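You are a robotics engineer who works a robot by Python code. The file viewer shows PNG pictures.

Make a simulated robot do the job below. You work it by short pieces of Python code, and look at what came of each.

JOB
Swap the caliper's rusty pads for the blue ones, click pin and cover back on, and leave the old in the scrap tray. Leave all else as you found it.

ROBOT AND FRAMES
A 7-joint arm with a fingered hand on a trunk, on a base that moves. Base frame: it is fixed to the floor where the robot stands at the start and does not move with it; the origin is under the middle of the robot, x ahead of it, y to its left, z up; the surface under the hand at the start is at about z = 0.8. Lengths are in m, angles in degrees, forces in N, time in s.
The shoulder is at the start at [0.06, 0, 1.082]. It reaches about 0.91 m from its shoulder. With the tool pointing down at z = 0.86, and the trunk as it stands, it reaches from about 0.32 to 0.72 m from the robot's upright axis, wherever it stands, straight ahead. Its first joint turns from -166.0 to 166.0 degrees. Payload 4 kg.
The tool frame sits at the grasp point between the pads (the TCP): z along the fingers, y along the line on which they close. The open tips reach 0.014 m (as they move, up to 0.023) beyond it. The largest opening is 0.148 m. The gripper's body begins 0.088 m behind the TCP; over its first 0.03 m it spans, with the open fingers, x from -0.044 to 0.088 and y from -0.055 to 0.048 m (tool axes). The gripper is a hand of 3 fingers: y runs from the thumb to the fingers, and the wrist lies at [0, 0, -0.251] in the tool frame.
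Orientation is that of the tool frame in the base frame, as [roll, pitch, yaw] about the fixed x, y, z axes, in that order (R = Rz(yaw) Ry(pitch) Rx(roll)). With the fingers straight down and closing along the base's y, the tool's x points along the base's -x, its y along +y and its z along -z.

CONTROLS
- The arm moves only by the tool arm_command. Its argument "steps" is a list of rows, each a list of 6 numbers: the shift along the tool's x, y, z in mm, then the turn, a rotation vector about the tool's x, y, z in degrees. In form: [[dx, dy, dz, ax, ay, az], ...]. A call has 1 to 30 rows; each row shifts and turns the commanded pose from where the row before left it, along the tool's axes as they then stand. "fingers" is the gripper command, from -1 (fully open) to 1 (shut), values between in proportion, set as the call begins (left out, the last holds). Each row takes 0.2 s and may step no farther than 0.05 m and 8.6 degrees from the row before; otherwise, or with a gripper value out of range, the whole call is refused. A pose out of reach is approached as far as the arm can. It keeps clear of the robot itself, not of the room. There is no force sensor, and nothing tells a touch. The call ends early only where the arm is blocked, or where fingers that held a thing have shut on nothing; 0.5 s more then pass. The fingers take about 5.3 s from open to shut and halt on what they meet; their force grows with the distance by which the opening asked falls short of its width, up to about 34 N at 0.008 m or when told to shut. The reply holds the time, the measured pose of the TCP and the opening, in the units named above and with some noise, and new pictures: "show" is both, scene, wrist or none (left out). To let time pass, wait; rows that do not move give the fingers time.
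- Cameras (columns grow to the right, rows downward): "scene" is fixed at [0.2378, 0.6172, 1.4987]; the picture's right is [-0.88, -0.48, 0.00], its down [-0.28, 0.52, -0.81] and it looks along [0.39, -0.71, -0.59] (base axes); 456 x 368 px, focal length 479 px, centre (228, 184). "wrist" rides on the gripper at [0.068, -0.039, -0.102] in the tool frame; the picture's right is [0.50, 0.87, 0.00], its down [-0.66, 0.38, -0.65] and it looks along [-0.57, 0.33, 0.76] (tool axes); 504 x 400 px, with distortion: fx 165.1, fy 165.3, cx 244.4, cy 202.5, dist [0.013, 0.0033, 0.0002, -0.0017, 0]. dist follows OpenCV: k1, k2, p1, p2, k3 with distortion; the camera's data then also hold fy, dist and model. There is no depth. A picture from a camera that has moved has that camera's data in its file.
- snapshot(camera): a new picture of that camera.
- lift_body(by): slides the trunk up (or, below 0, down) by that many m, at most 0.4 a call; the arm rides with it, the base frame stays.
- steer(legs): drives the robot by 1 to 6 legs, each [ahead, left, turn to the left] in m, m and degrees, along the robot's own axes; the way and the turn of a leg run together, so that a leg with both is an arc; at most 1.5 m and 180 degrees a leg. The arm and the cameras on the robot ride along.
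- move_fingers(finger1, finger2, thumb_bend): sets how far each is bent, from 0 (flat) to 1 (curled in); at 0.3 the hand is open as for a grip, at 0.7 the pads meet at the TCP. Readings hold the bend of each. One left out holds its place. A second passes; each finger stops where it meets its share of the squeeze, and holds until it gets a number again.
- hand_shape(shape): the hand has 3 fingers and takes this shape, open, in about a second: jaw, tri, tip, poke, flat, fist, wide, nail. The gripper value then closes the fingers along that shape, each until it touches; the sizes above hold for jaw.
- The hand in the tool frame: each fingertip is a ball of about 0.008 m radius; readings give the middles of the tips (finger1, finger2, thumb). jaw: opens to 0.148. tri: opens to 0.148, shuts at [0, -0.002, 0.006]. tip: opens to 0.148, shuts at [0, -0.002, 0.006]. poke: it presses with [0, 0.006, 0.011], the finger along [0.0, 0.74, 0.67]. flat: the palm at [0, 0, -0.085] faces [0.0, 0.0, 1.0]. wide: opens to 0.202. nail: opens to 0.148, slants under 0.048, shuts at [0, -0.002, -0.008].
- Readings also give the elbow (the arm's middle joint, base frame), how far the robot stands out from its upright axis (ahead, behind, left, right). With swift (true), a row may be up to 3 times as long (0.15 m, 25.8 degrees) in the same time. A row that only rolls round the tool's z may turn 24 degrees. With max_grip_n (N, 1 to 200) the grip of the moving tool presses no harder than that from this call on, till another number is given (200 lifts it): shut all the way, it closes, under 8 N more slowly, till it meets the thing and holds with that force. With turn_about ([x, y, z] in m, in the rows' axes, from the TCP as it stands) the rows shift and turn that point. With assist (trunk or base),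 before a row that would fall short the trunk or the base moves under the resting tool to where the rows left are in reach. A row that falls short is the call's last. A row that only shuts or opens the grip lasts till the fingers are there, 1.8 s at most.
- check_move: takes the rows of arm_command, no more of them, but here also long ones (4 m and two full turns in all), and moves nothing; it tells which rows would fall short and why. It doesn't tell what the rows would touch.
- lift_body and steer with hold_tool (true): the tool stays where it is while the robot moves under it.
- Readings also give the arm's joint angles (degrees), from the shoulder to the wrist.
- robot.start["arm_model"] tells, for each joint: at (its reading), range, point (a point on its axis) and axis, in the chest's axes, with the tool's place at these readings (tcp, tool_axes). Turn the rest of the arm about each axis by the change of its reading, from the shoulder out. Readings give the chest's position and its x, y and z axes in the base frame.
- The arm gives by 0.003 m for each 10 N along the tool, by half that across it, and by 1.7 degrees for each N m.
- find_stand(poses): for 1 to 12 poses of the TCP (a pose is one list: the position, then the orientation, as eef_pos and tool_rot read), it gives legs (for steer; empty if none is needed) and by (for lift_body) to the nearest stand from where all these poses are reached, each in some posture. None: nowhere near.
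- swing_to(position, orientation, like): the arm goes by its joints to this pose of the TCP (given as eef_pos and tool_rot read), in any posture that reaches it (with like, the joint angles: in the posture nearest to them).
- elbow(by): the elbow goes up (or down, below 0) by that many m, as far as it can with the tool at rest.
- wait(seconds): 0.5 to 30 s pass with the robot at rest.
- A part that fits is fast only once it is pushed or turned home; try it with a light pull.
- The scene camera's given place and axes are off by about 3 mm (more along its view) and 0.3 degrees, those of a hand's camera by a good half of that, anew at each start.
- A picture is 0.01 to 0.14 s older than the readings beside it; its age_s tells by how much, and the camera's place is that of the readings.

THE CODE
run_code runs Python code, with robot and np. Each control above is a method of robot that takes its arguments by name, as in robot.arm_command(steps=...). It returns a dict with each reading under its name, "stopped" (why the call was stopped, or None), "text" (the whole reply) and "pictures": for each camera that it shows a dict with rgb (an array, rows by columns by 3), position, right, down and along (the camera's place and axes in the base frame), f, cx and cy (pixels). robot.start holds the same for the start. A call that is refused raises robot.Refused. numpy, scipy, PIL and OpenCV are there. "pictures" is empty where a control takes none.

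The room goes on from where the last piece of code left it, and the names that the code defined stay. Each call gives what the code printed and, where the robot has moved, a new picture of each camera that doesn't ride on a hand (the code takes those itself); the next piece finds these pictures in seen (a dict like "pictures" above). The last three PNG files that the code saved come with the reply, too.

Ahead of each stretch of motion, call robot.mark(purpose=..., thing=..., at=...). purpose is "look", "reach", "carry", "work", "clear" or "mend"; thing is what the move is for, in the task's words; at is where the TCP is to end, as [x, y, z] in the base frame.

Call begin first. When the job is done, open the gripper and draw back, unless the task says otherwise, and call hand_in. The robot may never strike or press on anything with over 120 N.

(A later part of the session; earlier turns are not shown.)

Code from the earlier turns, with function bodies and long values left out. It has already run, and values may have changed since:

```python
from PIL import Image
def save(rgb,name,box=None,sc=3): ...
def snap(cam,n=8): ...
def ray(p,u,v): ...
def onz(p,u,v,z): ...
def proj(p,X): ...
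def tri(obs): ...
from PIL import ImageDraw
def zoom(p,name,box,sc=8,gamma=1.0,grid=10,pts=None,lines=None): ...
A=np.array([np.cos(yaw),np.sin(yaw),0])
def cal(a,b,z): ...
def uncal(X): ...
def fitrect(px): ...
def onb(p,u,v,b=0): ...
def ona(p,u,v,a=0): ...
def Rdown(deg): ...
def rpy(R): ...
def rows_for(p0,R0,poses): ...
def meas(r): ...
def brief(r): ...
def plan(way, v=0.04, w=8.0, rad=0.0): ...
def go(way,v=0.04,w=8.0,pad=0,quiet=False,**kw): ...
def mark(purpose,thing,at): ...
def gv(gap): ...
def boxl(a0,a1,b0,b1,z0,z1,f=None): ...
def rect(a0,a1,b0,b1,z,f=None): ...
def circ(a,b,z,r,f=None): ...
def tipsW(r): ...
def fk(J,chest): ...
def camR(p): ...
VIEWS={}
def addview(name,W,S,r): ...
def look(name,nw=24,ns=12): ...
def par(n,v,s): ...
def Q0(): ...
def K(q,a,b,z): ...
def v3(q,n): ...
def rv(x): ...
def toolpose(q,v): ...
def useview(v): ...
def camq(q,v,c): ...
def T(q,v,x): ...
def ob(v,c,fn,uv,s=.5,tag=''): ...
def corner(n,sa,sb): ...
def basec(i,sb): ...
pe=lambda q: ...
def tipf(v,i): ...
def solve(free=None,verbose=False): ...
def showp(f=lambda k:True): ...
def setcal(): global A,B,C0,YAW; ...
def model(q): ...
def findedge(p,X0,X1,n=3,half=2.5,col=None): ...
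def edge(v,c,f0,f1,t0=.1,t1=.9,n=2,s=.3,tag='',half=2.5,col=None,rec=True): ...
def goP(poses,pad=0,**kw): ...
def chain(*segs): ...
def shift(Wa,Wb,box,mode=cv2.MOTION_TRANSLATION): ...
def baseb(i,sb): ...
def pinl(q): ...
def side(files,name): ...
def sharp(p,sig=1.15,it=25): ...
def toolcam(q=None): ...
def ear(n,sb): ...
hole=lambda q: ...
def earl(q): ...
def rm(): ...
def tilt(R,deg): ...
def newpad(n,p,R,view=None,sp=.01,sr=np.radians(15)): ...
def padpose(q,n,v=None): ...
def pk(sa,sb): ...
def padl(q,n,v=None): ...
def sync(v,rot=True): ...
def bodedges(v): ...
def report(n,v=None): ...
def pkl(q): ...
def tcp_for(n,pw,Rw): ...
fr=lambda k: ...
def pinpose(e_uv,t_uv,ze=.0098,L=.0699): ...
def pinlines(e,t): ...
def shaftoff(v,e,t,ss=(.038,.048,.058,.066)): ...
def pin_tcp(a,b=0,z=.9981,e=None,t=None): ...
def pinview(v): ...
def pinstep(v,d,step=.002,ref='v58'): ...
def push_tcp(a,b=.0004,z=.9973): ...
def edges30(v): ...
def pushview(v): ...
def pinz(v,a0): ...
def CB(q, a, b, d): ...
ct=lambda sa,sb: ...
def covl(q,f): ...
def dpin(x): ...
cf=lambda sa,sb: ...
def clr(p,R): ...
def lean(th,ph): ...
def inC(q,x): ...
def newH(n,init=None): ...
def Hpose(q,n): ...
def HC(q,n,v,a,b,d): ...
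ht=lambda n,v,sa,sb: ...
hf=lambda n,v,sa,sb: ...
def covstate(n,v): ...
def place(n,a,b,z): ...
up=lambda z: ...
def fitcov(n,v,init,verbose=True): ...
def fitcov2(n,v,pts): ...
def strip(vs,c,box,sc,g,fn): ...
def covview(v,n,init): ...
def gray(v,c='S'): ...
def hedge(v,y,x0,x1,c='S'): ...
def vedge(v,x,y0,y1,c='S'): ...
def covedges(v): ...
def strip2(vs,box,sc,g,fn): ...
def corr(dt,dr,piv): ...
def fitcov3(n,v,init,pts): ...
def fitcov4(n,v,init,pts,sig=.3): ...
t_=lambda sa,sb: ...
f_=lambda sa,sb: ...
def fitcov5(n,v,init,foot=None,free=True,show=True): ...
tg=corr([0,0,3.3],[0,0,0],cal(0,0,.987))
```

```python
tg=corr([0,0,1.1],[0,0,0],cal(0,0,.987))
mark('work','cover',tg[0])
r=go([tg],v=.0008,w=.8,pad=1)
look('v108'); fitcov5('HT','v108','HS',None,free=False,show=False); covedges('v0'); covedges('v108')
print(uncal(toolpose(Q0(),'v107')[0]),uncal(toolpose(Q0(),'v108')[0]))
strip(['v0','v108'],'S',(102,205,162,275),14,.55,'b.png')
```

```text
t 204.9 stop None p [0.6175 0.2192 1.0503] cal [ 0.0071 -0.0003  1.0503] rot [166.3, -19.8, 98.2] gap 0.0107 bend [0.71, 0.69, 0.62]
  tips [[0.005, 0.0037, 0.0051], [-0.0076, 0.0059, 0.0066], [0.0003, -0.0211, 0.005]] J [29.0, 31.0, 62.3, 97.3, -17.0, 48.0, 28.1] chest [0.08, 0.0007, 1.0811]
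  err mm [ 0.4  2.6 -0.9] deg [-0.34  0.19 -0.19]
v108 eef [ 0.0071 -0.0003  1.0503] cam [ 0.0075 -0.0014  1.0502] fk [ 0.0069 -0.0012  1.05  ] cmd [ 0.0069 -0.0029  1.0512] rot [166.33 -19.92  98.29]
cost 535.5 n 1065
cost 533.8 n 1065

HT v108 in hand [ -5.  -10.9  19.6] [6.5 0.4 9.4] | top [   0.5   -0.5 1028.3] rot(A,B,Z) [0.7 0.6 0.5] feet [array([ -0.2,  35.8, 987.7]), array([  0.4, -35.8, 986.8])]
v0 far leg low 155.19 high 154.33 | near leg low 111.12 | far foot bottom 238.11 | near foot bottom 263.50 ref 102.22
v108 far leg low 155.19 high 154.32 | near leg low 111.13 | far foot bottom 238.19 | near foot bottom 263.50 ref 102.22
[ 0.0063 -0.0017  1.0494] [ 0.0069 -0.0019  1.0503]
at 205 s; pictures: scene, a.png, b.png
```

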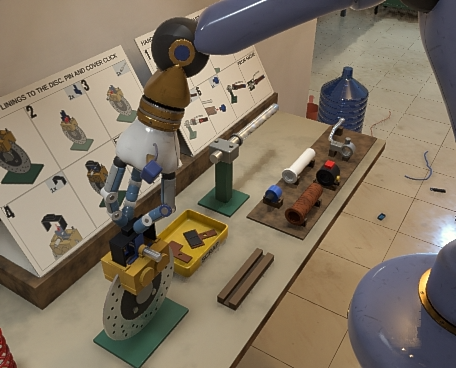

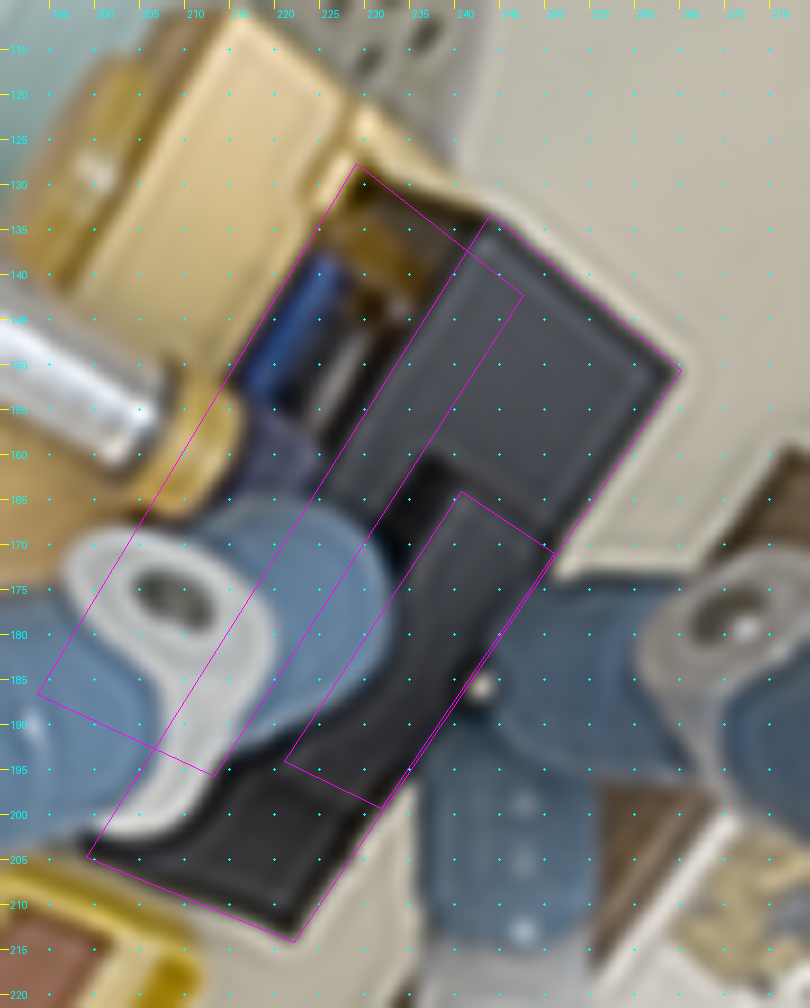

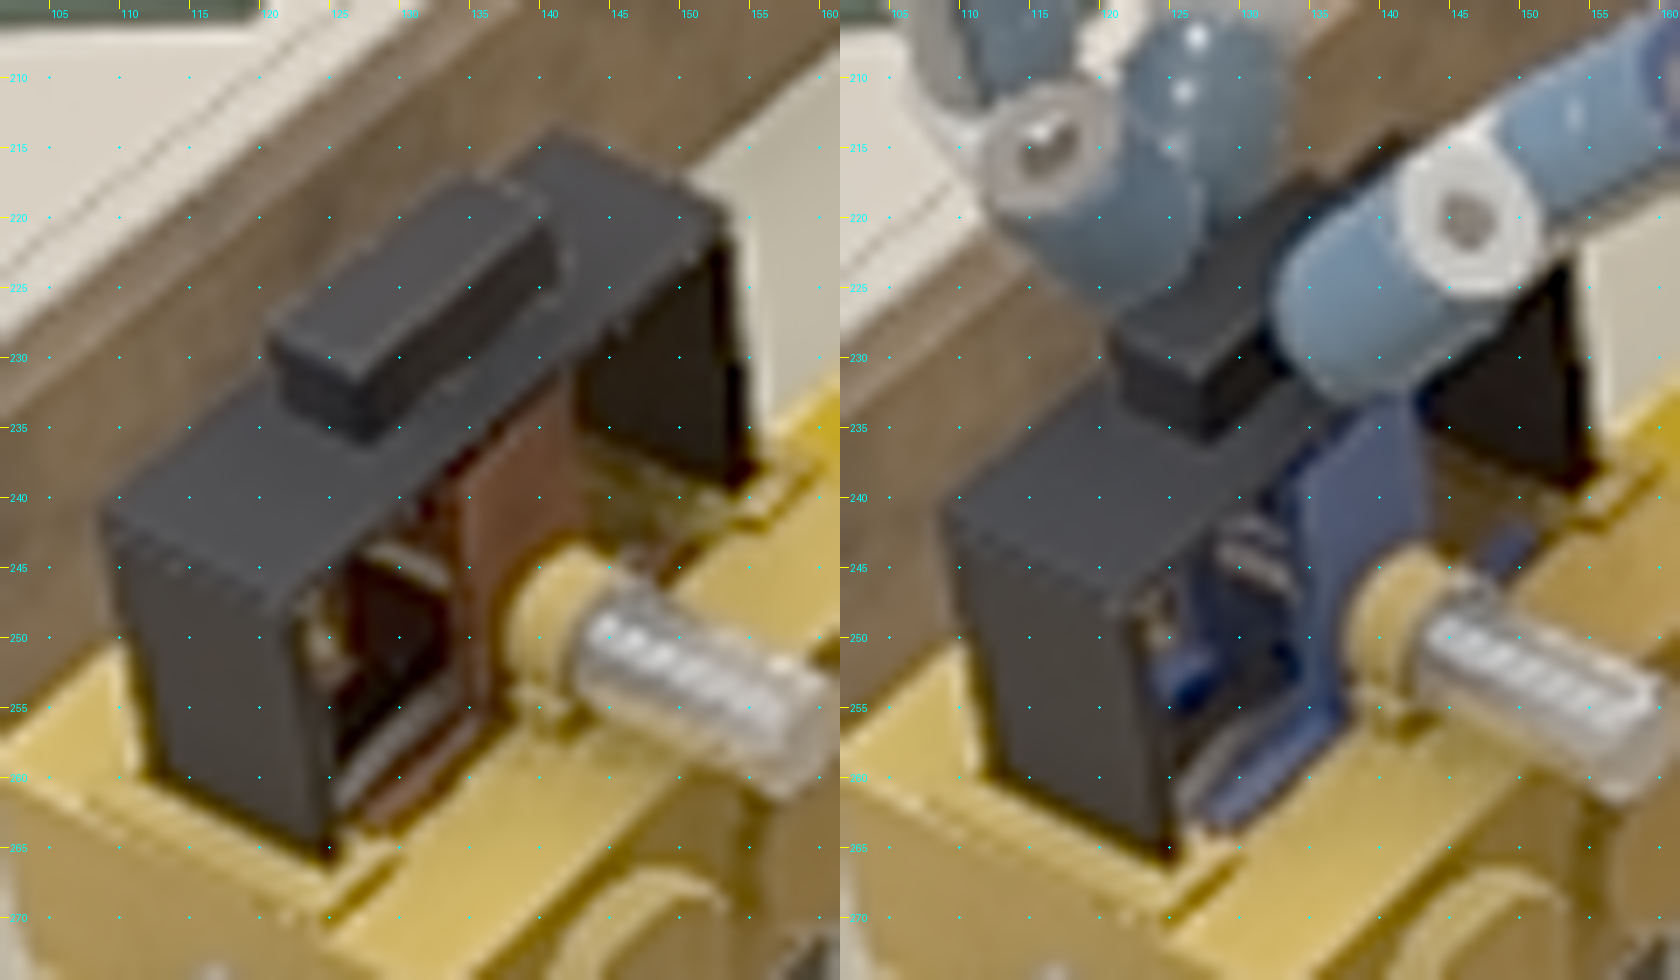

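```python
def pinedges(v):
    g=VIEWS[v]['S']['rgb'].astype(float); ch=g[...,2]/(g.sum(2)+1)
    def e(arr,o):
        d=np.diff(arr); i=np.argmax(abs(d)); w=(d*np.sign(d[i]))[max(i-1,0):i+2].clip(0); xs=np.arange(len(d))[max(i-1,0):i+2]; return o+.5+(w*xs).sum()/w.sum()
    print(v,'end %.2f'%np.mean([e(ch[y,158:166],158) for y in range(255,259)]),'top %.2f'%np.mean([e(ch[246:256,x],246) for x in range(153,158)]),'bottom %.2f'%np.mean([e(ch[258:266,x],258) for x in range(157,160)]))
for v in ('v0','v2','v3','v4','v5','v86','v87','v88','v89','v90','v91','v100','v108'): pinedges(v)
strip(['v0','v87','v108'],'S',(136,240,166,266),19,.7,'a.png')
strip2(['v10','v81','v83'],(212,158,256,212),13,.8,'b.png')
for a_,b_ in (('v81','v82'),('v82','v83'),('v83','v84'),('v10','v81'),('v10','v82'),('v9','v10'),('v10','v11')):
    print(a_,b_,'end',shift(VIEWS[a_]['W'],VIEWS[b_]['W'],(236,164,253,180)),'boss',shift(VIEWS[a_]['W'],VIEWS[b_]['W'],(216,196,232,209)))
```

```text
v0 end 162.36 top 249.96 bottom 261.22
v2 end 162.31 top 249.81 bottom 261.22
v3 end 162.29 top 249.77 bottom 261.21
v4 end 162.29 top 249.78 bottom 261.22
v5 end 162.28 top 249.71 bottom 261.22
v86 end 162.46 top 250.31 bottom 261.65
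v87 end 162.46 top 250.32 bottom 261.67
v88 end 162.46 top 250.32 bottom 261.66
v89 end 162.48 top 250.32 bottom 261.65
v90 end 162.47 top 250.31 bottom 261.70
v91 end 162.42 top 250.24 bottom 261.68
v100 end 162.38 top 250.27 bottom 261.70
v108 end 162.40 top 250.25 bottom 261.70
v81 v82 end (array([0.56, 0.04]), 0.932) boss (array([-0.29, -0.16]), 0.99)
v82 v83 end (array([0.99, 0.05]), 0.93) boss (array([ 0.13, -0.01]), 0.993)
v83 v84 end (array([-1.9 ,  2.53]), 0.947) boss (array([-1.42,  2.61]), 0.977)
v10 v81 end (array([-3.03, -1.12]), 0.959) boss (array([-2.39, -0.46]), 0.988)
v10 v82 end (array([-2.3 , -1.27]), 0.958) boss (array([-2.56, -0.64]), 0.97)
Traceback (most recent call last):
  File "code146", line 10, in <module>
    print(a_,b_,'end',shift(VIEWS[a_]['W'],VIEWS[b_]['W'],(236,164,253,180)),'boss',shift(VIEWS[a_]['W'],VIEWS[b_]['W'],(216,196,232,209)))
                      ~~~~~^^^^^^^^^^^^^^^^^^^^^^^^^^^^^^^^^^^^^^^^^^^^^^^^^
  File "code18", line 8, in shift
    cc,M=cv2.findTransformECC(g(Wa)[y0:y1,x0:x1].copy(),g(Wb),M,mode,(3,100,1e-6),None,1)
         ~~~~~~~~~~~~~~~~~~~~^^^^^^^^^^^^^^^^^^^^^^^^^^^^^^^^^^^^^^^^^^^^^^^^^^^^^^^^^^^^
cv2.error: OpenCV(4.12.0) /io/opencv/modules/video/src/ecc.cpp:589: error: (-7:Iterations do not converge) The algorithm stopped before its convergence. The correlation is going to be minimized. Images may be uncorrelated or non-overlapped in function 'findTransformECC'
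at 205 s; pictures: a.png, b.png
```

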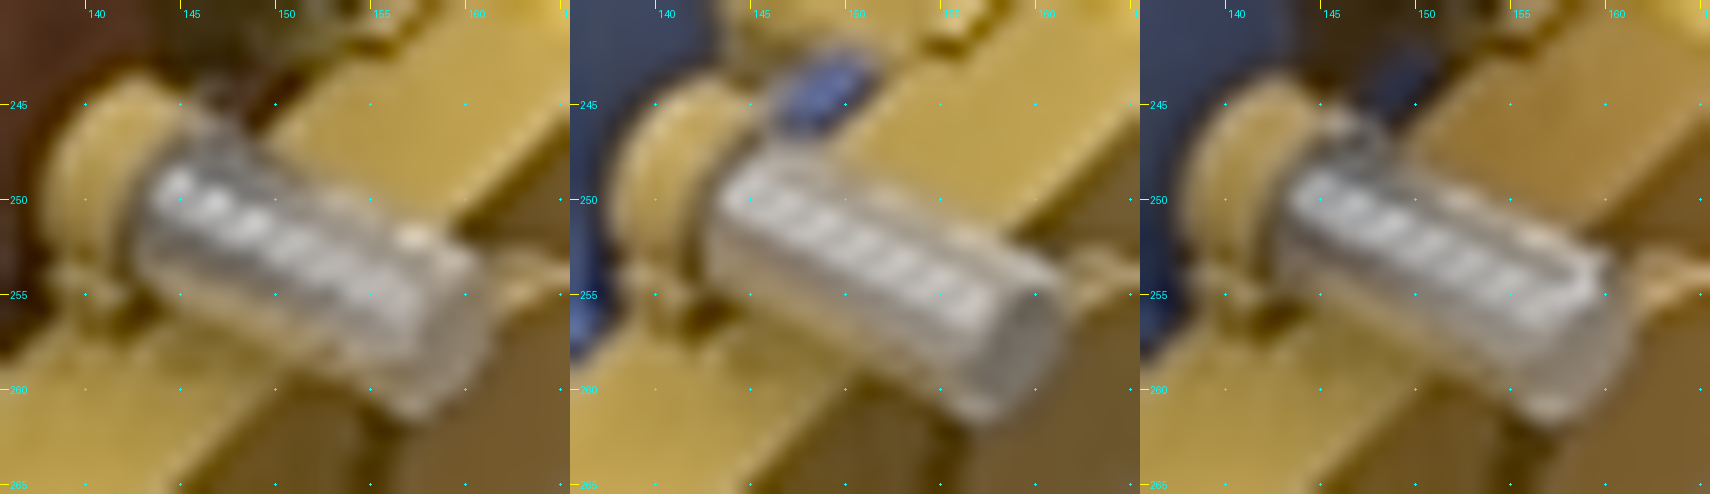

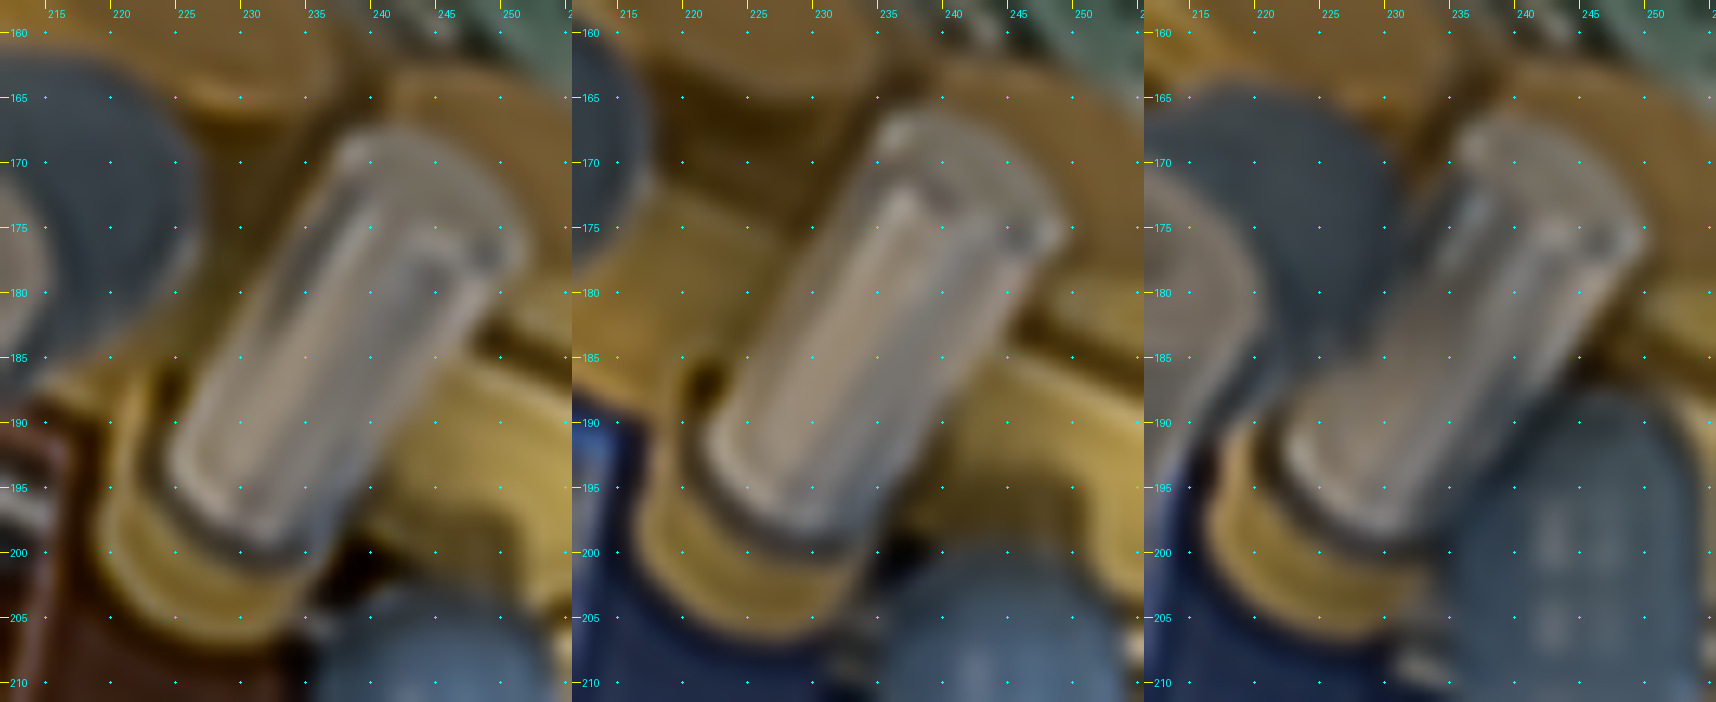

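```python
q=Q0()
for v in ('v9','v10','v11','v12','v13','v14'):
    r_=VIEWS[v]['r']; print(v,r_['t'],np.round(uncal(toolpose(q,v)[0])*1000,1),r_['fingertips'],r_['bend'])
strip2(['v10','v11','v12'],(208,150,262,216),11,.8,'a.png')
strip(['v6','v8','v85','v87'],'S',(114,222,146,268),14,.7,'b.png')
strip(['v10','v11','v12','v13'],'S',(120,225,170,270),9,.7,'c.png')
```

```text
v9 21.3 [ -36.1    8.1 1045.1] [[0.0241, 0.0145, 0.0065], [-0.0237, 0.014, 0.0056], [0.0003, -0.0277, 0.0063]] [0.59, 0.59, 0.6]
v10 22.7 [ -35.7    7.  1006.2] [[0.0234, 0.014, 0.0068], [-0.0225, 0.013, 0.0059], [-0.0002, -0.0257, 0.0063]] [0.6, 0.6, 0.61]
v11 25.3 [ -35.2    7.6 1006.4] [[0.0055, 0.0043, 0.0044], [-0.0049, 0.0043, 0.0041], [-0.0001, -0.0183, 0.0057]] [0.71, 0.71, 0.63]
v12 27.8 [ -69.8    6.2 1007.7] [[0.0061, 0.0032, 0.0036], [-0.0044, 0.0046, 0.0038], [-0.0006, -0.0194, 0.0051]] [0.71, 0.71, 0.63]
v13 29.3 [ -91.5    6.5 1006.3] [[0.0077, 0.0018, 0.0051], [-0.0023, 0.0037, 0.0029], [0.0003, -0.0192, 0.0057]] [0.71, 0.72, 0.63]
v14 32.2 [-113.4  -41.1  817.4] [[0.0077, 0.0018, 0.0051], [-0.0023, 0.0037, 0.0029], [0.0004, -0.0202, 0.0055]] [0.7, 0.72, 0.63]
at 205 s; pictures: a.png, b.png, c.png
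```

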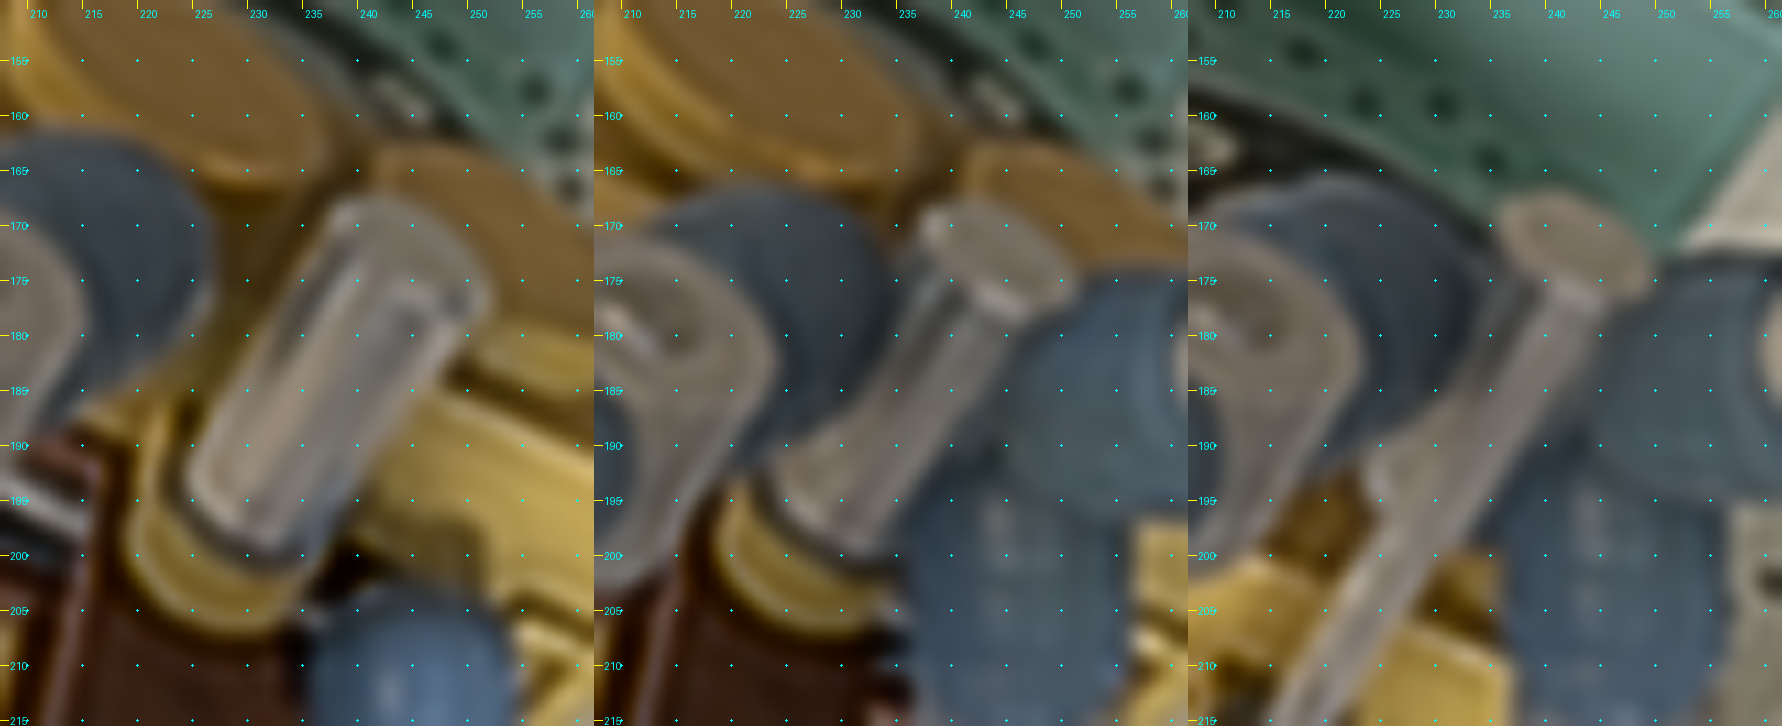

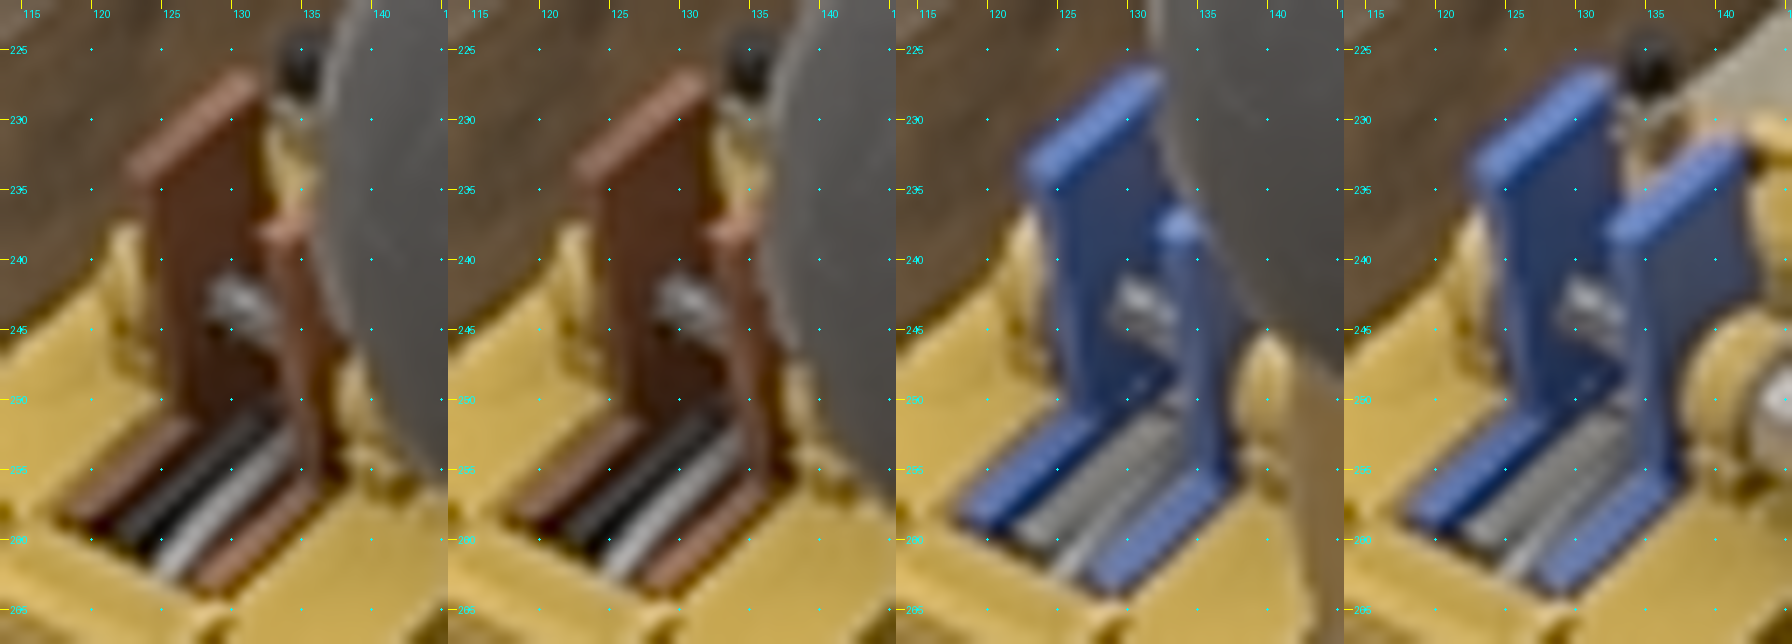

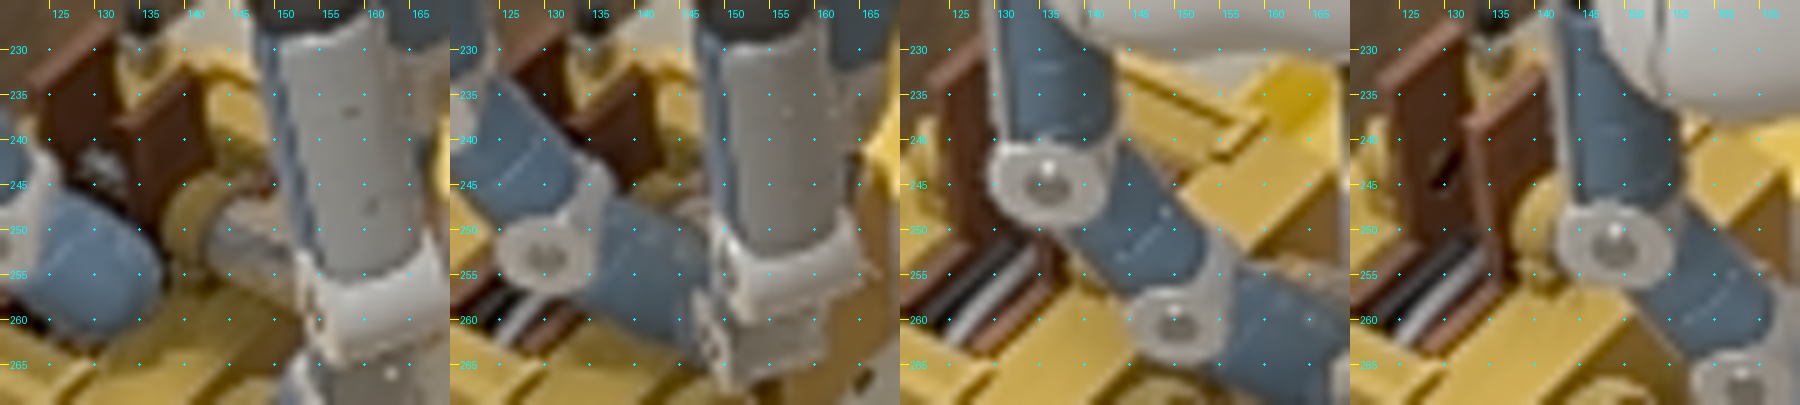

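```python
def e1(arr,o):
    d=np.diff(arr); i=np.argmax(abs(d)); w=(d*np.sign(d[i]))[max(i-1,0):i+2].clip(0); xs=np.arange(len(d))[max(i-1,0):i+2]; return o+.5+(w*xs).sum()/w.sum()
def pin2(v):
    g=VIEWS[v]['S']['rgb'].astype(float); ch=g[...,2]/(g.sum(2)+1)
    print(v,'top',np.round([e1(ch[246:255,x],246) for x in (151,153,155,157)],2),'bot',np.round([e1(ch[254:263,x],254) for x in (147,149,151,153,155)],2))
for v in ('v0','v3','v5','v76','v77','v78','v79','v80','v87','v108'): pin2(v)
def ears(v):
    g=VIEWS[v]['S']['rgb'].astype(float); G_=g[...,1]
    far=np.mean([e1(G_[int(y0)-2:int(y0)+2,x],int(y0)-2) for x,y0 in zip(range(124,130),np.linspace(231.5,227.5,6))])
    sh=np.mean([e1(G_[int(y0)-2:int(y0)+3,x],int(y0)-2) for x,y0 in zip(range(119,124),np.linspace(256.3,253,5))])
    ns=np.mean([e1(G_[int(y0)-2:int(y0)+3,x],int(y0)-2) for x,y0 in zip(range(131,136),np.linspace(263,259.3,5))])
    print(v,'t',VIEWS[v]['r']['t'],'far ear top %.2f far shoulder %.2f near shoulder %.2f'%(far,sh,ns))
for i in list(range(6,92)):
    ears('v%d'%i)
```

```text
v0 top [249.26 249.25 249.66 251.05] bot [256.23 257.17 259.04 259.43 260.48]
v3 top [248.78 249.09 249.64 250.58] bot [256.19 257.16 259.   259.38 260.52]
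v5 top [247.95 248.87 249.62 250.61] bot [256.23 257.18 259.01 259.4  260.51]
v76 top [248.63 248.63 250.13 250.58] bot [256.3  257.35 257.58 259.06 260.24]
v77 top [249.55 249.38 250.33 251.12] bot [256.58 257.73 258.5  259.46 261.05]
v78 top [248.73 249.47 250.36 251.34] bot [256.32 257.68 258.44 259.38 261.13]
v79 top [248.66 249.5  250.36 251.18] bot [256.32 257.46 258.48 259.35 261.15]
v80 top [248.68 249.49 250.37 251.2 ] bot [256.23 257.21 258.5  259.34 261.23]
v87 top [249.28 249.43 250.47 251.31] bot [256.17 257.14 259.13 259.51 261.22]
v108 top [248.68 249.29 250.37 251.23] bot [256.27 261.18 259.15 259.44 261.16]
v6 t 16.1 far ear top 229.44 far shoulder 253.49 near shoulder 261.74
v7 t 16.9 far ear top 229.44 far shoulder 253.49 near shoulder 261.74
v8 t 18.1 far ear top 229.44 far shoulder 253.49 near shoulder 261.73
v9 t 21.3 far ear top 229.06 far shoulder 253.55 near shoulder 261.79
v10 t 22.7 far ear top 229.46 far shoulder 255.21 near shoulder 261.95
v11 t 25.3 far ear top 228.97 far shoulder 253.46 near shoulder 261.92
v12 t 27.8 far ear top 229.29 far shoulder 253.49 near shoulder 261.74
v13 t 29.3 far ear top 229.44 far shoulder 253.49 near shoulder 261.74
v14 t 32.2 far ear top 229.45 far shoulder 253.49 near shoulder 261.74
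v15 t 32.9 far ear top 229.45 far shoulder 253.48 near shoulder 261.74
v16 t 34.0 far ear top 229.44 far shoulder 253.49 near shoulder 261.74
v17 t 36.9 far ear top 229.27 far shoulder 253.52 near shoulder 261.76
v18 t 38.1 far ear top 229.33 far shoulder 253.55 near shoulder 261.37
v19 t 39.3 far ear top 229.17 far shoulder 253.51 near shoulder 261.77
v20 t 41.5 far ear top 228.54 far shoulder 253.40 near shoulder 261.76
v21 t 44.0 far ear top 228.73 far shoulder 253.31 near shoulder 261.85
v22 t 46.5 far ear top 229.24 far shoulder 253.51 near shoulder 261.57
v23 t 51.6 far ear top 228.74 far shoulder 253.97 near shoulder 261.33
v24 t 53.6 far ear top 228.31 far shoulder 253.40 near shoulder 261.76
v25 t 55.1 far ear top 228.71 far shoulder 253.48 near shoulder 261.48
v26 t 56.7 far ear top 228.32 far shoulder 253.46 near shoulder 261.63
v27 t 61.0 far ear top 228.48 far shoulder 253.48 near shoulder 261.60
v28 t 62.5 far ear top 228.46 far shoulder 253.48 near shoulder 261.60
v29 t 66.6 far ear top 228.19 far shoulder 254.28 near shoulder 261.67
v30 t 68.2 far ear top 228.86 far shoulder 254.66 near shoulder 261.66
v31 t 69.5 far ear top 228.75 far shoulder 253.42 near shoulder 261.66
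v32 t 71.9 far ear top 228.07 far shoulder 255.02 near shoulder 261.61
v33 t 76.4 far ear top 228.57 far shoulder 255.03 near shoulder 261.58
v34 t 78.0 far ear top 228.39 far shoulder 255.02 near shoulder 261.58
v35 t 81.5 far ear top 228.56 far shoulder 254.63 near shoulder 261.58
v36 t 82.7 far ear top 228.29 far shoulder 255.02 near shoulder 261.58
v37 t 84.9 far ear top 228.46 far shoulder 255.02 near shoulder 261.58
v38 t 88.9 far ear top 228.31 far shoulder 255.44 near shoulder 261.61
v39 t 91.1 far ear top 228.80 far shoulder 255.00 near shoulder 261.69
v40 t 92.6 far ear top 228.84 far shoulder 253.95 near shoulder 261.64
v41 t 94.2 far ear top 227.90 far shoulder 253.33 near shoulder 261.70
v42 t 94.5 far ear top 228.02 far shoulder 253.32 near shoulder 261.71
v43 t 95.7 far ear top 229.12 far shoulder 253.20 near shoulder 261.68
v44 t 101.4 far ear top 229.30 far shoulder 253.31 near shoulder 261.59
v45 t 102.8 far ear top 229.30 far shoulder 253.31 near shoulder 261.58
v46 t 105.0 far ear top 229.31 far shoulder 253.31 near shoulder 261.59
v47 t 111.0 far ear top 227.65 far shoulder 253.30 near shoulder 261.62
v48 t 112.8 far ear top 228.53 far shoulder 253.34 near shoulder 261.64
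v49 t 114.5 far ear top 228.40 far shoulder 253.57 near shoulder 261.54
v50 t 116.1 far ear top 228.13 far shoulder 254.27 near shoulder 261.67
v51 t 117.8 far ear top 228.80 far shoulder 253.92 near shoulder 261.75
v52 t 123.3 far ear top 229.41 far shoulder 253.28 near shoulder 261.74
v53 t 124.5 far ear top 229.40 far shoulder 253.29 near shoulder 261.74
v54 t 126.2 far ear top 229.40 far shoulder 253.29 near shoulder 261.74
v55 t 127.5 far ear top 229.41 far shoulder 253.29 near shoulder 261.74
v56 t 130.9 far ear top 229.41 far shoulder 253.29 near shoulder 261.74
v57 t 132.0 far ear top 229.39 far shoulder 253.29 near shoulder 261.75
v58 t 132.6 far ear top 229.40 far shoulder 253.28 near shoulder 261.74
v59 t 133.8 far ear top 229.40 far shoulder 253.29 near shoulder 261.75
v60 t 135.5 far ear top 228.58 far shoulder 253.29 near shoulder 261.74
v61 t 136.9 far ear top 228.18 far shoulder 253.29 near shoulder 261.76
v62 t 138.5 far ear top 228.87 far shoulder 253.29 near shoulder 261.81
v63 t 139.4 far ear top 229.40 far shoulder 254.48 near shoulder 261.97
v64 t 141.4 far ear top 229.41 far shoulder 253.30 near shoulder 261.52
v65 t 143.5 far ear top 228.95 far shoulder 253.75 near shoulder 260.86
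v66 t 144.9 far ear top 228.47 far shoulder 253.91 near shoulder 261.25
v67 t 146.8 far ear top 228.21 far shoulder 254.41 near shoulder 260.71
v68 t 146.8 far ear top 228.24 far shoulder 254.41 near shoulder 260.71
v69 t 147.7 far ear top 228.95 far shoulder 254.25 near shoulder 260.21
v70 t 148.8 far ear top 228.54 far shoulder 254.28 near shoulder 259.89
v71 t 149.5 far ear top 229.06 far shoulder 254.10 near shoulder 260.85
v72 t 150.1 far ear top 229.26 far shoulder 254.59 near shoulder 260.73
v73 t 151.0 far ear top 228.99 far shoulder 254.62 near shoulder 261.28
v74 t 151.9 far ear top 229.00 far shoulder 255.07 near shoulder 260.61
v75 t 152.5 far ear top 229.39 far shoulder 254.42 near shoulder 261.45
v76 t 154.7 far ear top 229.39 far shoulder 254.24 near shoulder 261.79
v77 t 155.7 far ear top 229.39 far shoulder 254.51 near shoulder 261.94
v78 t 156.3 far ear top 229.40 far shoulder 254.97 near shoulder 261.80
v79 t 157.1 far ear top 229.41 far shoulder 254.03 near shoulder 261.81
v80 t 157.6 far ear top 229.39 far shoulder 253.53 near shoulder 261.81
v81 t 160.5 far ear top 229.39 far shoulder 254.32 near shoulder 261.26
v82 t 161.7 far ear top 229.40 far shoulder 254.34 near shoulder 261.97
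v83 t 163.7 far ear top 229.00 far shoulder 253.30 near shoulder 262.06
v84 t 164.6 far ear top 228.77 far shoulder 253.30 near shoulder 261.02
v85 t 169.7 far ear top 229.40 far shoulder 253.28 near shoulder 261.75
v86 t 173.0 far ear top 229.41 far shoulder 253.29 near shoulder 261.74
v87 t 174.5 far ear top 229.41 far shoulder 253.29 near shoulder 261.75
v88 t 175.8 far ear top 229.41 far shoulder 253.29 near shoulder 261.75
v89 t 177.1 far ear top 229.41 far shoulder 253.28 near shoulder 261.74
v90 t 178.7 far ear top 229.41 far shoulder 253.28 near shoulder 261.74
v91 t 182.6 far ear top 228.13 far shoulder 254.61 near shoulder 261.86
at 205 s; pictures: none, as the robot has not moved
```

```python
for v in ['v0','v3']+['v%d'%i for i in range(62,81)]+['v87']:
    g=VIEWS[v]['S']['rgb'].astype(float); ch=g[...,2]/(g.sum(2)+1)
    r_=VIEWS[v]['r']
    print(v,r_['t'],'top',np.round([e1(ch[246:255,x],246) for x in (153,154,155,156,157,158)],2),'mean %.2f'%np.mean([e1(ch[246:255,x],246) for x in (153,154,155,156,157,158)]),r_['fingertips'][0])
def grid(vs,c,box,sc,g,fn,nc=4,lines=None):
    ims=[]
    for v in vs:
        p_=camq(Q0(),v,c); p_=sharp(p_) if c=='W' else p_
        zoom(p_,'t.png',box,sc,g,grid=5,lines=lines); im=Image.open('t.png').convert('RGB'); ImageDraw.Draw(im).text((40,30),v,fill=(255,255,255)); ims.append(np.array(im))
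    import os; os.remove('t.png')
    Image.fromarray(np.vstack([np.hstack(ims[i:i+nc]) for i in range(0,len(ims),nc)])).save(fn)
grid(['v0','v63','v64','v65','v66','v67','v72','v74','v75','v76','v77','v80'],'S',(136,241,170,267),13,.7,'a.png')
grid(['v55','v56','v57','v58','v59','v60','v61','v62'],'W',(190,150,270,230),5,.8,'b.png')
for i in range(54,68):
    v='v%d'%i; r_=VIEWS[v]['r']; print(v,r_['t'],np.round(uncal(toolpose(Q0(),v)[0])*1000,1),r_['tool_rot'],r_['fingertips'],r_['chest position'])
```

```text
v0 0.0 top [249.25 249.36 249.66 250.47 251.05 251.17] mean 250.16 [0.0711, 0.0417, 0.006]
v3 8.7 top [249.09 249.23 249.64 250.29 250.58 251.09] mean 249.99 [0.0255, 0.016, 0.0062]
v62 138.5 top [252.5  252.5  252.5  252.28 251.76 251.57] mean 252.18 [0.0074, 0.0062, 0.0054]
v63 139.4 top [252.24 252.94 249.5  253.5  249.47 248.76] mean 251.07 [0.0197, 0.0109, 0.0048]
v64 141.4 top [252.32 252.53 253.04 253.06 252.62 252.61] mean 252.70 [0.0189, 0.0114, 0.0059]
v65 143.5 top [249.67 250.63 250.63 251.63 251.59 248.33] mean 250.41 [0.0163, 0.0087, 0.0033]
v66 144.9 top [250.59 250.58 251.39 251.58 246.5  250.52] mean 250.19 [0.0198, 0.0113, 0.0062]
v67 146.8 top [250.65 251.58 251.47 252.3  252.34 251.55] mean 251.65 [0.022, 0.0128, 0.0068]
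v68 146.8 top [250.66 251.58 251.47 252.28 252.34 251.55] mean 251.65 [0.022, 0.0128, 0.0068]
v69 147.7 top [250.33 250.46 251.54 251.41 252.26 251.56] mean 251.26 [0.0238, 0.0141, 0.0066]
v70 148.8 top [250.34 250.51 251.59 246.53 252.27 251.56] mean 250.47 [0.0238, 0.0141, 0.0066]
v71 149.5 top [250.41 251.32 249.58 251.26 251.26 251.57] mean 250.90 [0.0269, 0.0163, 0.0074]
v72 150.1 top [250.32 249.7  250.29 250.66 251.25 251.63] mean 250.64 [0.0274, 0.0164, 0.0083]
v73 151.0 top [250.46 251.33 251.37 250.72 251.32 251.55] mean 251.12 [0.0251, 0.0151, 0.0081]
v74 151.9 top [250.61 250.11 250.35 250.66 251.24 251.58] mean 250.76 [0.0243, 0.0136, 0.0101]
v75 152.5 top [249.46 249.44 249.4  251.69 251.63 250.61] mean 250.37 [0.0238, 0.0158, 0.0109]
v76 154.7 top [248.63 250.39 250.13 250.24 250.58 251.09] mean 250.18 [0.0294, 0.018, 0.0069]
v77 155.7 top [249.38 249.7  250.33 251.03 251.12 251.46] mean 250.50 [0.0251, 0.0138, 0.0106]
v78 156.3 top [249.47 249.73 250.36 250.66 251.34 251.69] mean 250.54 [0.0264, 0.0151, 0.0106]
v79 157.1 top [249.5  250.18 250.36 250.72 251.18 251.5 ] mean 250.57 [0.0278, 0.0144, 0.0114]
v80 157.6 top [249.49 250.2  250.37 250.7  251.2  251.52] mean 250.58 [0.0304, 0.0169, 0.0123]
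v87 174.5 top [249.43 249.69 250.47 250.69 251.31 251.54] mean 250.52 [0.0077, 0.0039, 0.0059]
v54 126.2 [-116.5  -48.8  816.4] [-179.9, 0.3, -177.3] [[0.0072, 0.0043, 0.0042], [-0.0079, 0.0039, 0.0058], [0.0001, -0.0224, 0.0063]] [0.0785, 0.0001, 1.0818]
v55 127.5 [-116.   -48.2  817.2] [-179.9, 0.3, -177.3] [[0.007, 0.0052, 0.007], [-0.0071, 0.0049, 0.0076], [0.0006, -0.0184, 0.006]] [0.0784, 0.0002, 1.0818]
v56 130.9 [ -89.3    4.9 1007. ] [180.0, 0.2, 176.7] [[0.0085, 0.0038, 0.007], [-0.0069, 0.0038, 0.0071], [0.0006, -0.0184, 0.006]] [0.0786, 0.0002, 1.0821]
v57 132.0 [ -82.6   10.  1008.9] [179.8, -0.3, 174.2] [[0.0085, 0.0038, 0.007], [-0.0069, 0.0038, 0.0071], [0.0006, -0.0184, 0.006]] [0.0784, 0.0002, 1.0821]
v58 132.6 [ -79.9    8.4 1007.7] [179.8, -0.3, 174.2] [[0.0085, 0.0038, 0.007], [-0.0069, 0.0038, 0.0071], [0.0006, -0.0184, 0.006]] [0.0786, 0.0001, 1.0821]
v59 133.8 [ -74.7    9.2 1008.2] [179.8, -0.3, 174.2] [[0.0085, 0.0038, 0.007], [-0.0069, 0.0038, 0.0071], [0.0006, -0.0184, 0.006]] [0.0785, 0.0, 1.0821]
v60 135.5 [ -60.7    9.4 1008.3] [-180.0, -0.4, 174.1] [[0.0077, 0.0022, 0.008], [-0.0061, 0.0034, 0.006], [-0.0004, -0.0187, 0.006]] [0.0793, 0.0008, 1.0825]
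v61 136.9 [ -52.5    8.8 1009.1] [-180.0, -0.5, 174.0] [[0.0105, 0.0032, 0.0088], [-0.0036, 0.003, 0.0057], [-0.0004, -0.0187, 0.006]] [0.0789, 0.0009, 1.0825]
v62 138.5 [ -37.     7.9 1008.4] [180.0, -0.2, 174.1] [[0.0074, 0.0062, 0.0054], [-0.0069, 0.004, 0.0064], [-0.0002, -0.0152, 0.0053]] [0.0804, -0.0002, 1.0821]
v63 139.4 [ -37.8    9.  1007.7] [180.0, -0.3, 174.1] [[0.0197, 0.0109, 0.0048], [-0.0186, 0.0105, 0.006], [-0.0003, -0.0263, 0.0053]] [0.0802, -0.0, 1.0821]
v64 141.4 [ -59.     1.3 1004.4] [-175.9, 6.6, -153.1] [[0.0189, 0.0114, 0.0059], [-0.0193, 0.0108, 0.0058], [-0.0003, -0.0263, 0.0053]] [0.0802, 0.0001, 1.0823]
v65 143.5 [ -45.9   -0.9 1004.5] [-176.0, 6.5, -153.2] [[0.0163, 0.0087, 0.0033], [-0.0193, 0.0108, 0.0058], [-0.0003, -0.0263, 0.0053]] [0.0786, -0.0007, 1.0811]
v66 144.9 [ -43.2   -1.4 1002. ] [-175.9, 6.9, -153.3] [[0.0198, 0.0113, 0.0062], [-0.0193, 0.0108, 0.0058], [-0.0003, -0.0263, 0.0053]] [0.0801, 0.0004, 1.0809]
v67 146.8 [ -37.7   -0.  1004.8] [-175.9, 6.8, -153.2] [[0.022, 0.0128, 0.0068], [-0.0193, 0.0108, 0.0058], [-0.0003, -0.0263, 0.0053]] [0.0796, 0.0004, 1.0809]
at 205 s; pictures: a.png, b.png
```

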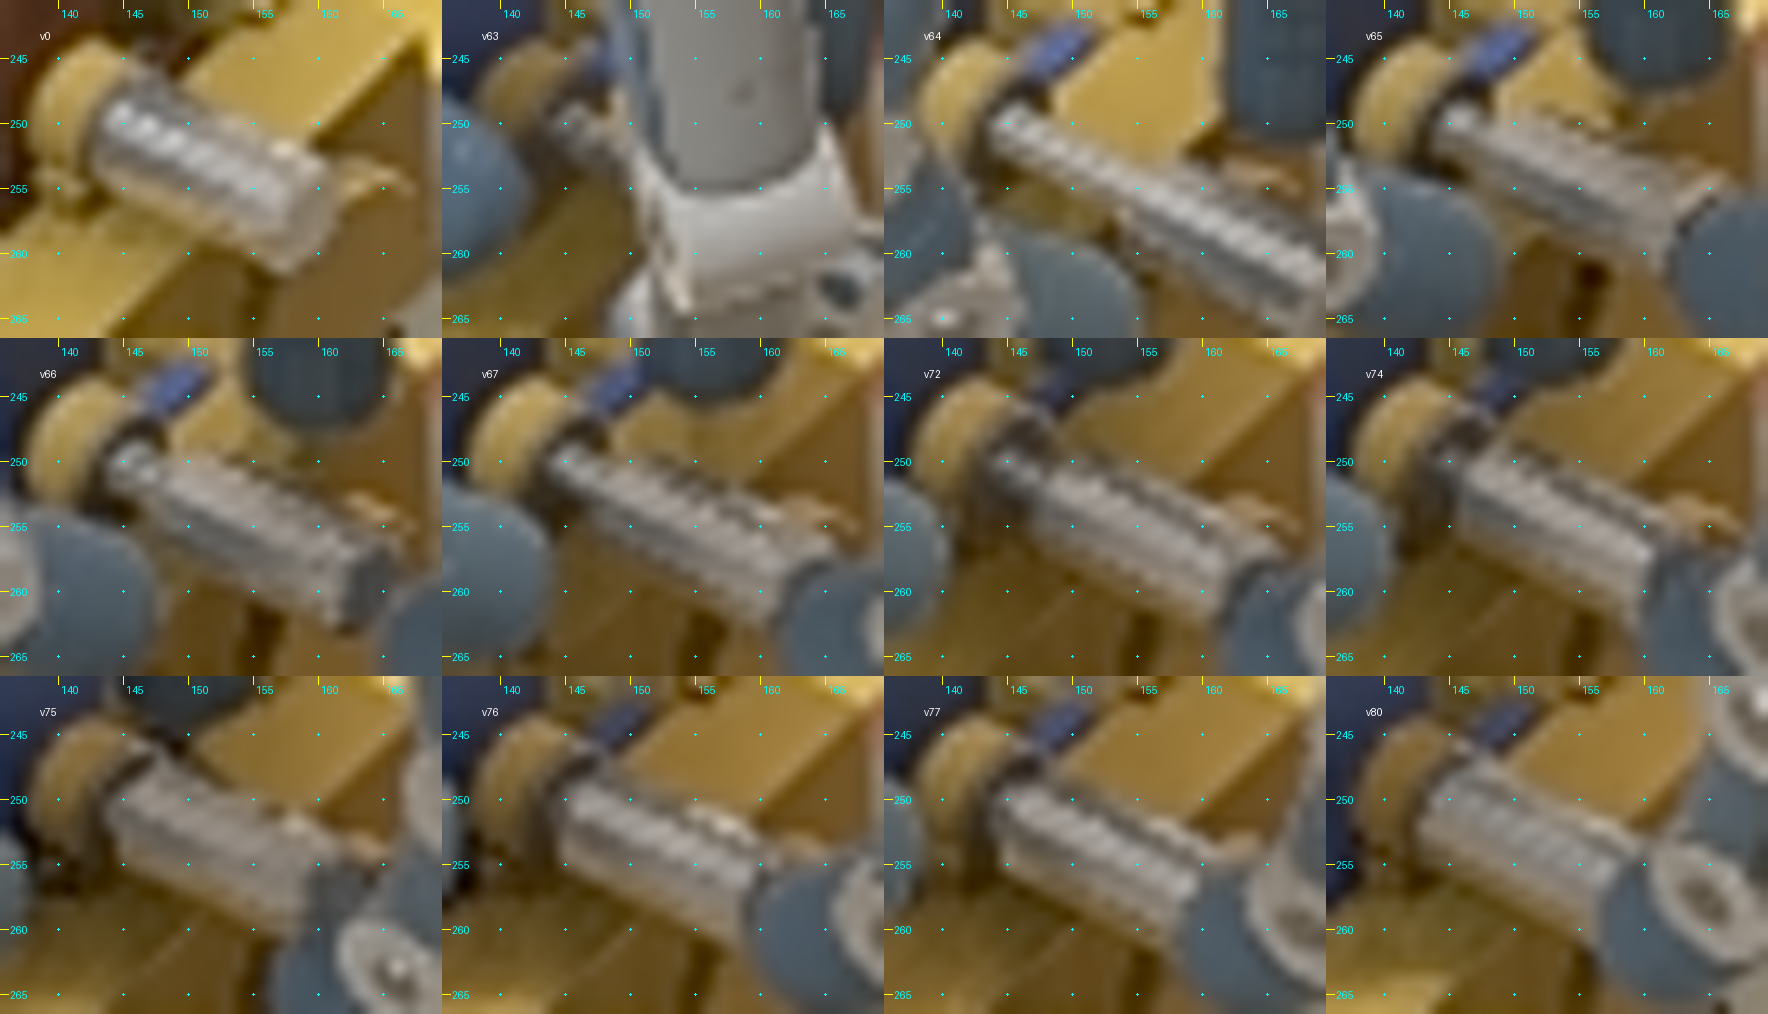

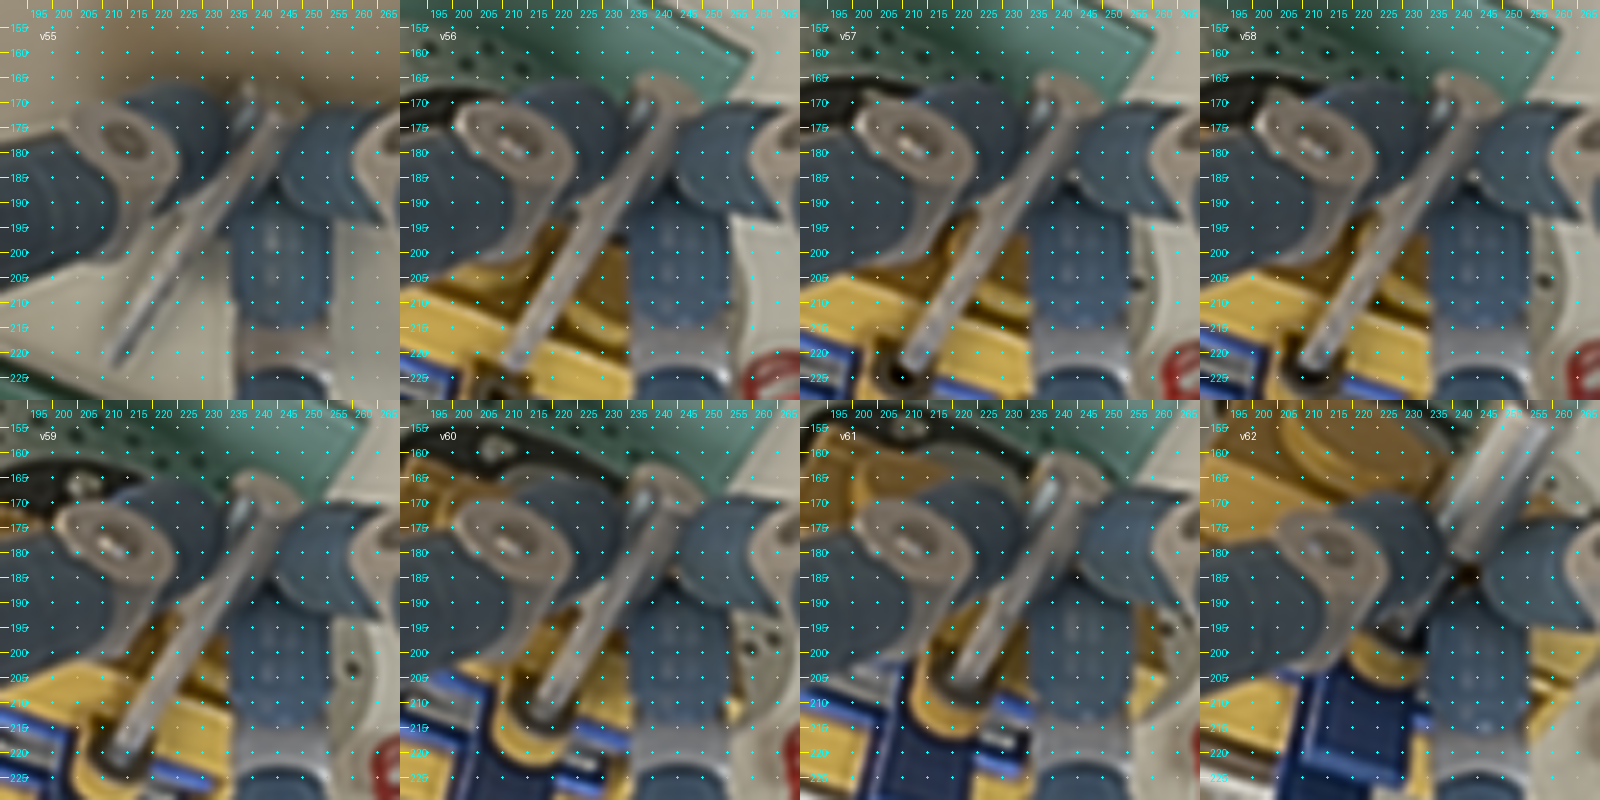

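```python
q=Q0()
def pinlines(a0,z0=.9983,r=.0062):
    Sx=camq(q,'v0','S'); d=cal(-.04,0,z0)-Sx['position']; nrm=np.cross(d,A); nrm/=np.linalg.norm(nrm)
    return [[cal(a0,0,z0)+s*r*nrm,cal(a0+.026,0,z0)+s*r*nrm] for s in (-1,1)]+circ(a0,0,z0,r)
ims=[]
for v,a0 in (('v0',-.0474),('v64',-.068),('v65',-.0553),('v66',-.0553),('v67',-.0553),('v87',-.0474)):
    zoom(camq(q,v,'S'),'t.png',(136,241,178,271),14,.7,grid=5,lines=pinlines(a0,.9980)); im=Image.open('t.png').convert('RGB'); ImageDraw.Draw(im).text((40,30),v,fill=(255,255,255)); ims.append(np.array(im))
import os; os.remove('t.png')
Image.fromarray(np.vstack([np.hstack(ims[:3]),np.hstack(ims[3:])])).save('a.png')
ims=[]
for v,a0 in (('v63',-.068),('v64',-.068),('v65',-.0553),('v66',-.0553),('v67',-.0553),('v80',-.0474)):
    Wv=camq(q,v,'W'); u=proj(Wv,[cal(-.033,0,.998)])[0].astype(int)
    zoom(sharp(Wv),'t.png',(u[0]-45,u[1]-45,u[0]+50,u[1]+35),6,.8,grid=10,lines=circ(a0,0,.998,.0062)+circ(a0+.026,0,.998,.0062)); im=Image.open('t.png').convert('RGB'); ImageDraw.Draw(im).text((40,30),v,fill=(255,255,255)); ims.append(np.array(im))
os.remove('t.png')
Image.fromarray(np.vstack([np.hstack(ims[:3]),np.hstack(ims[3:])])).save('b.png')
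zoom(camq(q,'v87','S'),'c.png',(0,40,190,290),5,.9,grid=0)
```

```text
at 205 s; pictures: a.png, b.png, c.png
```

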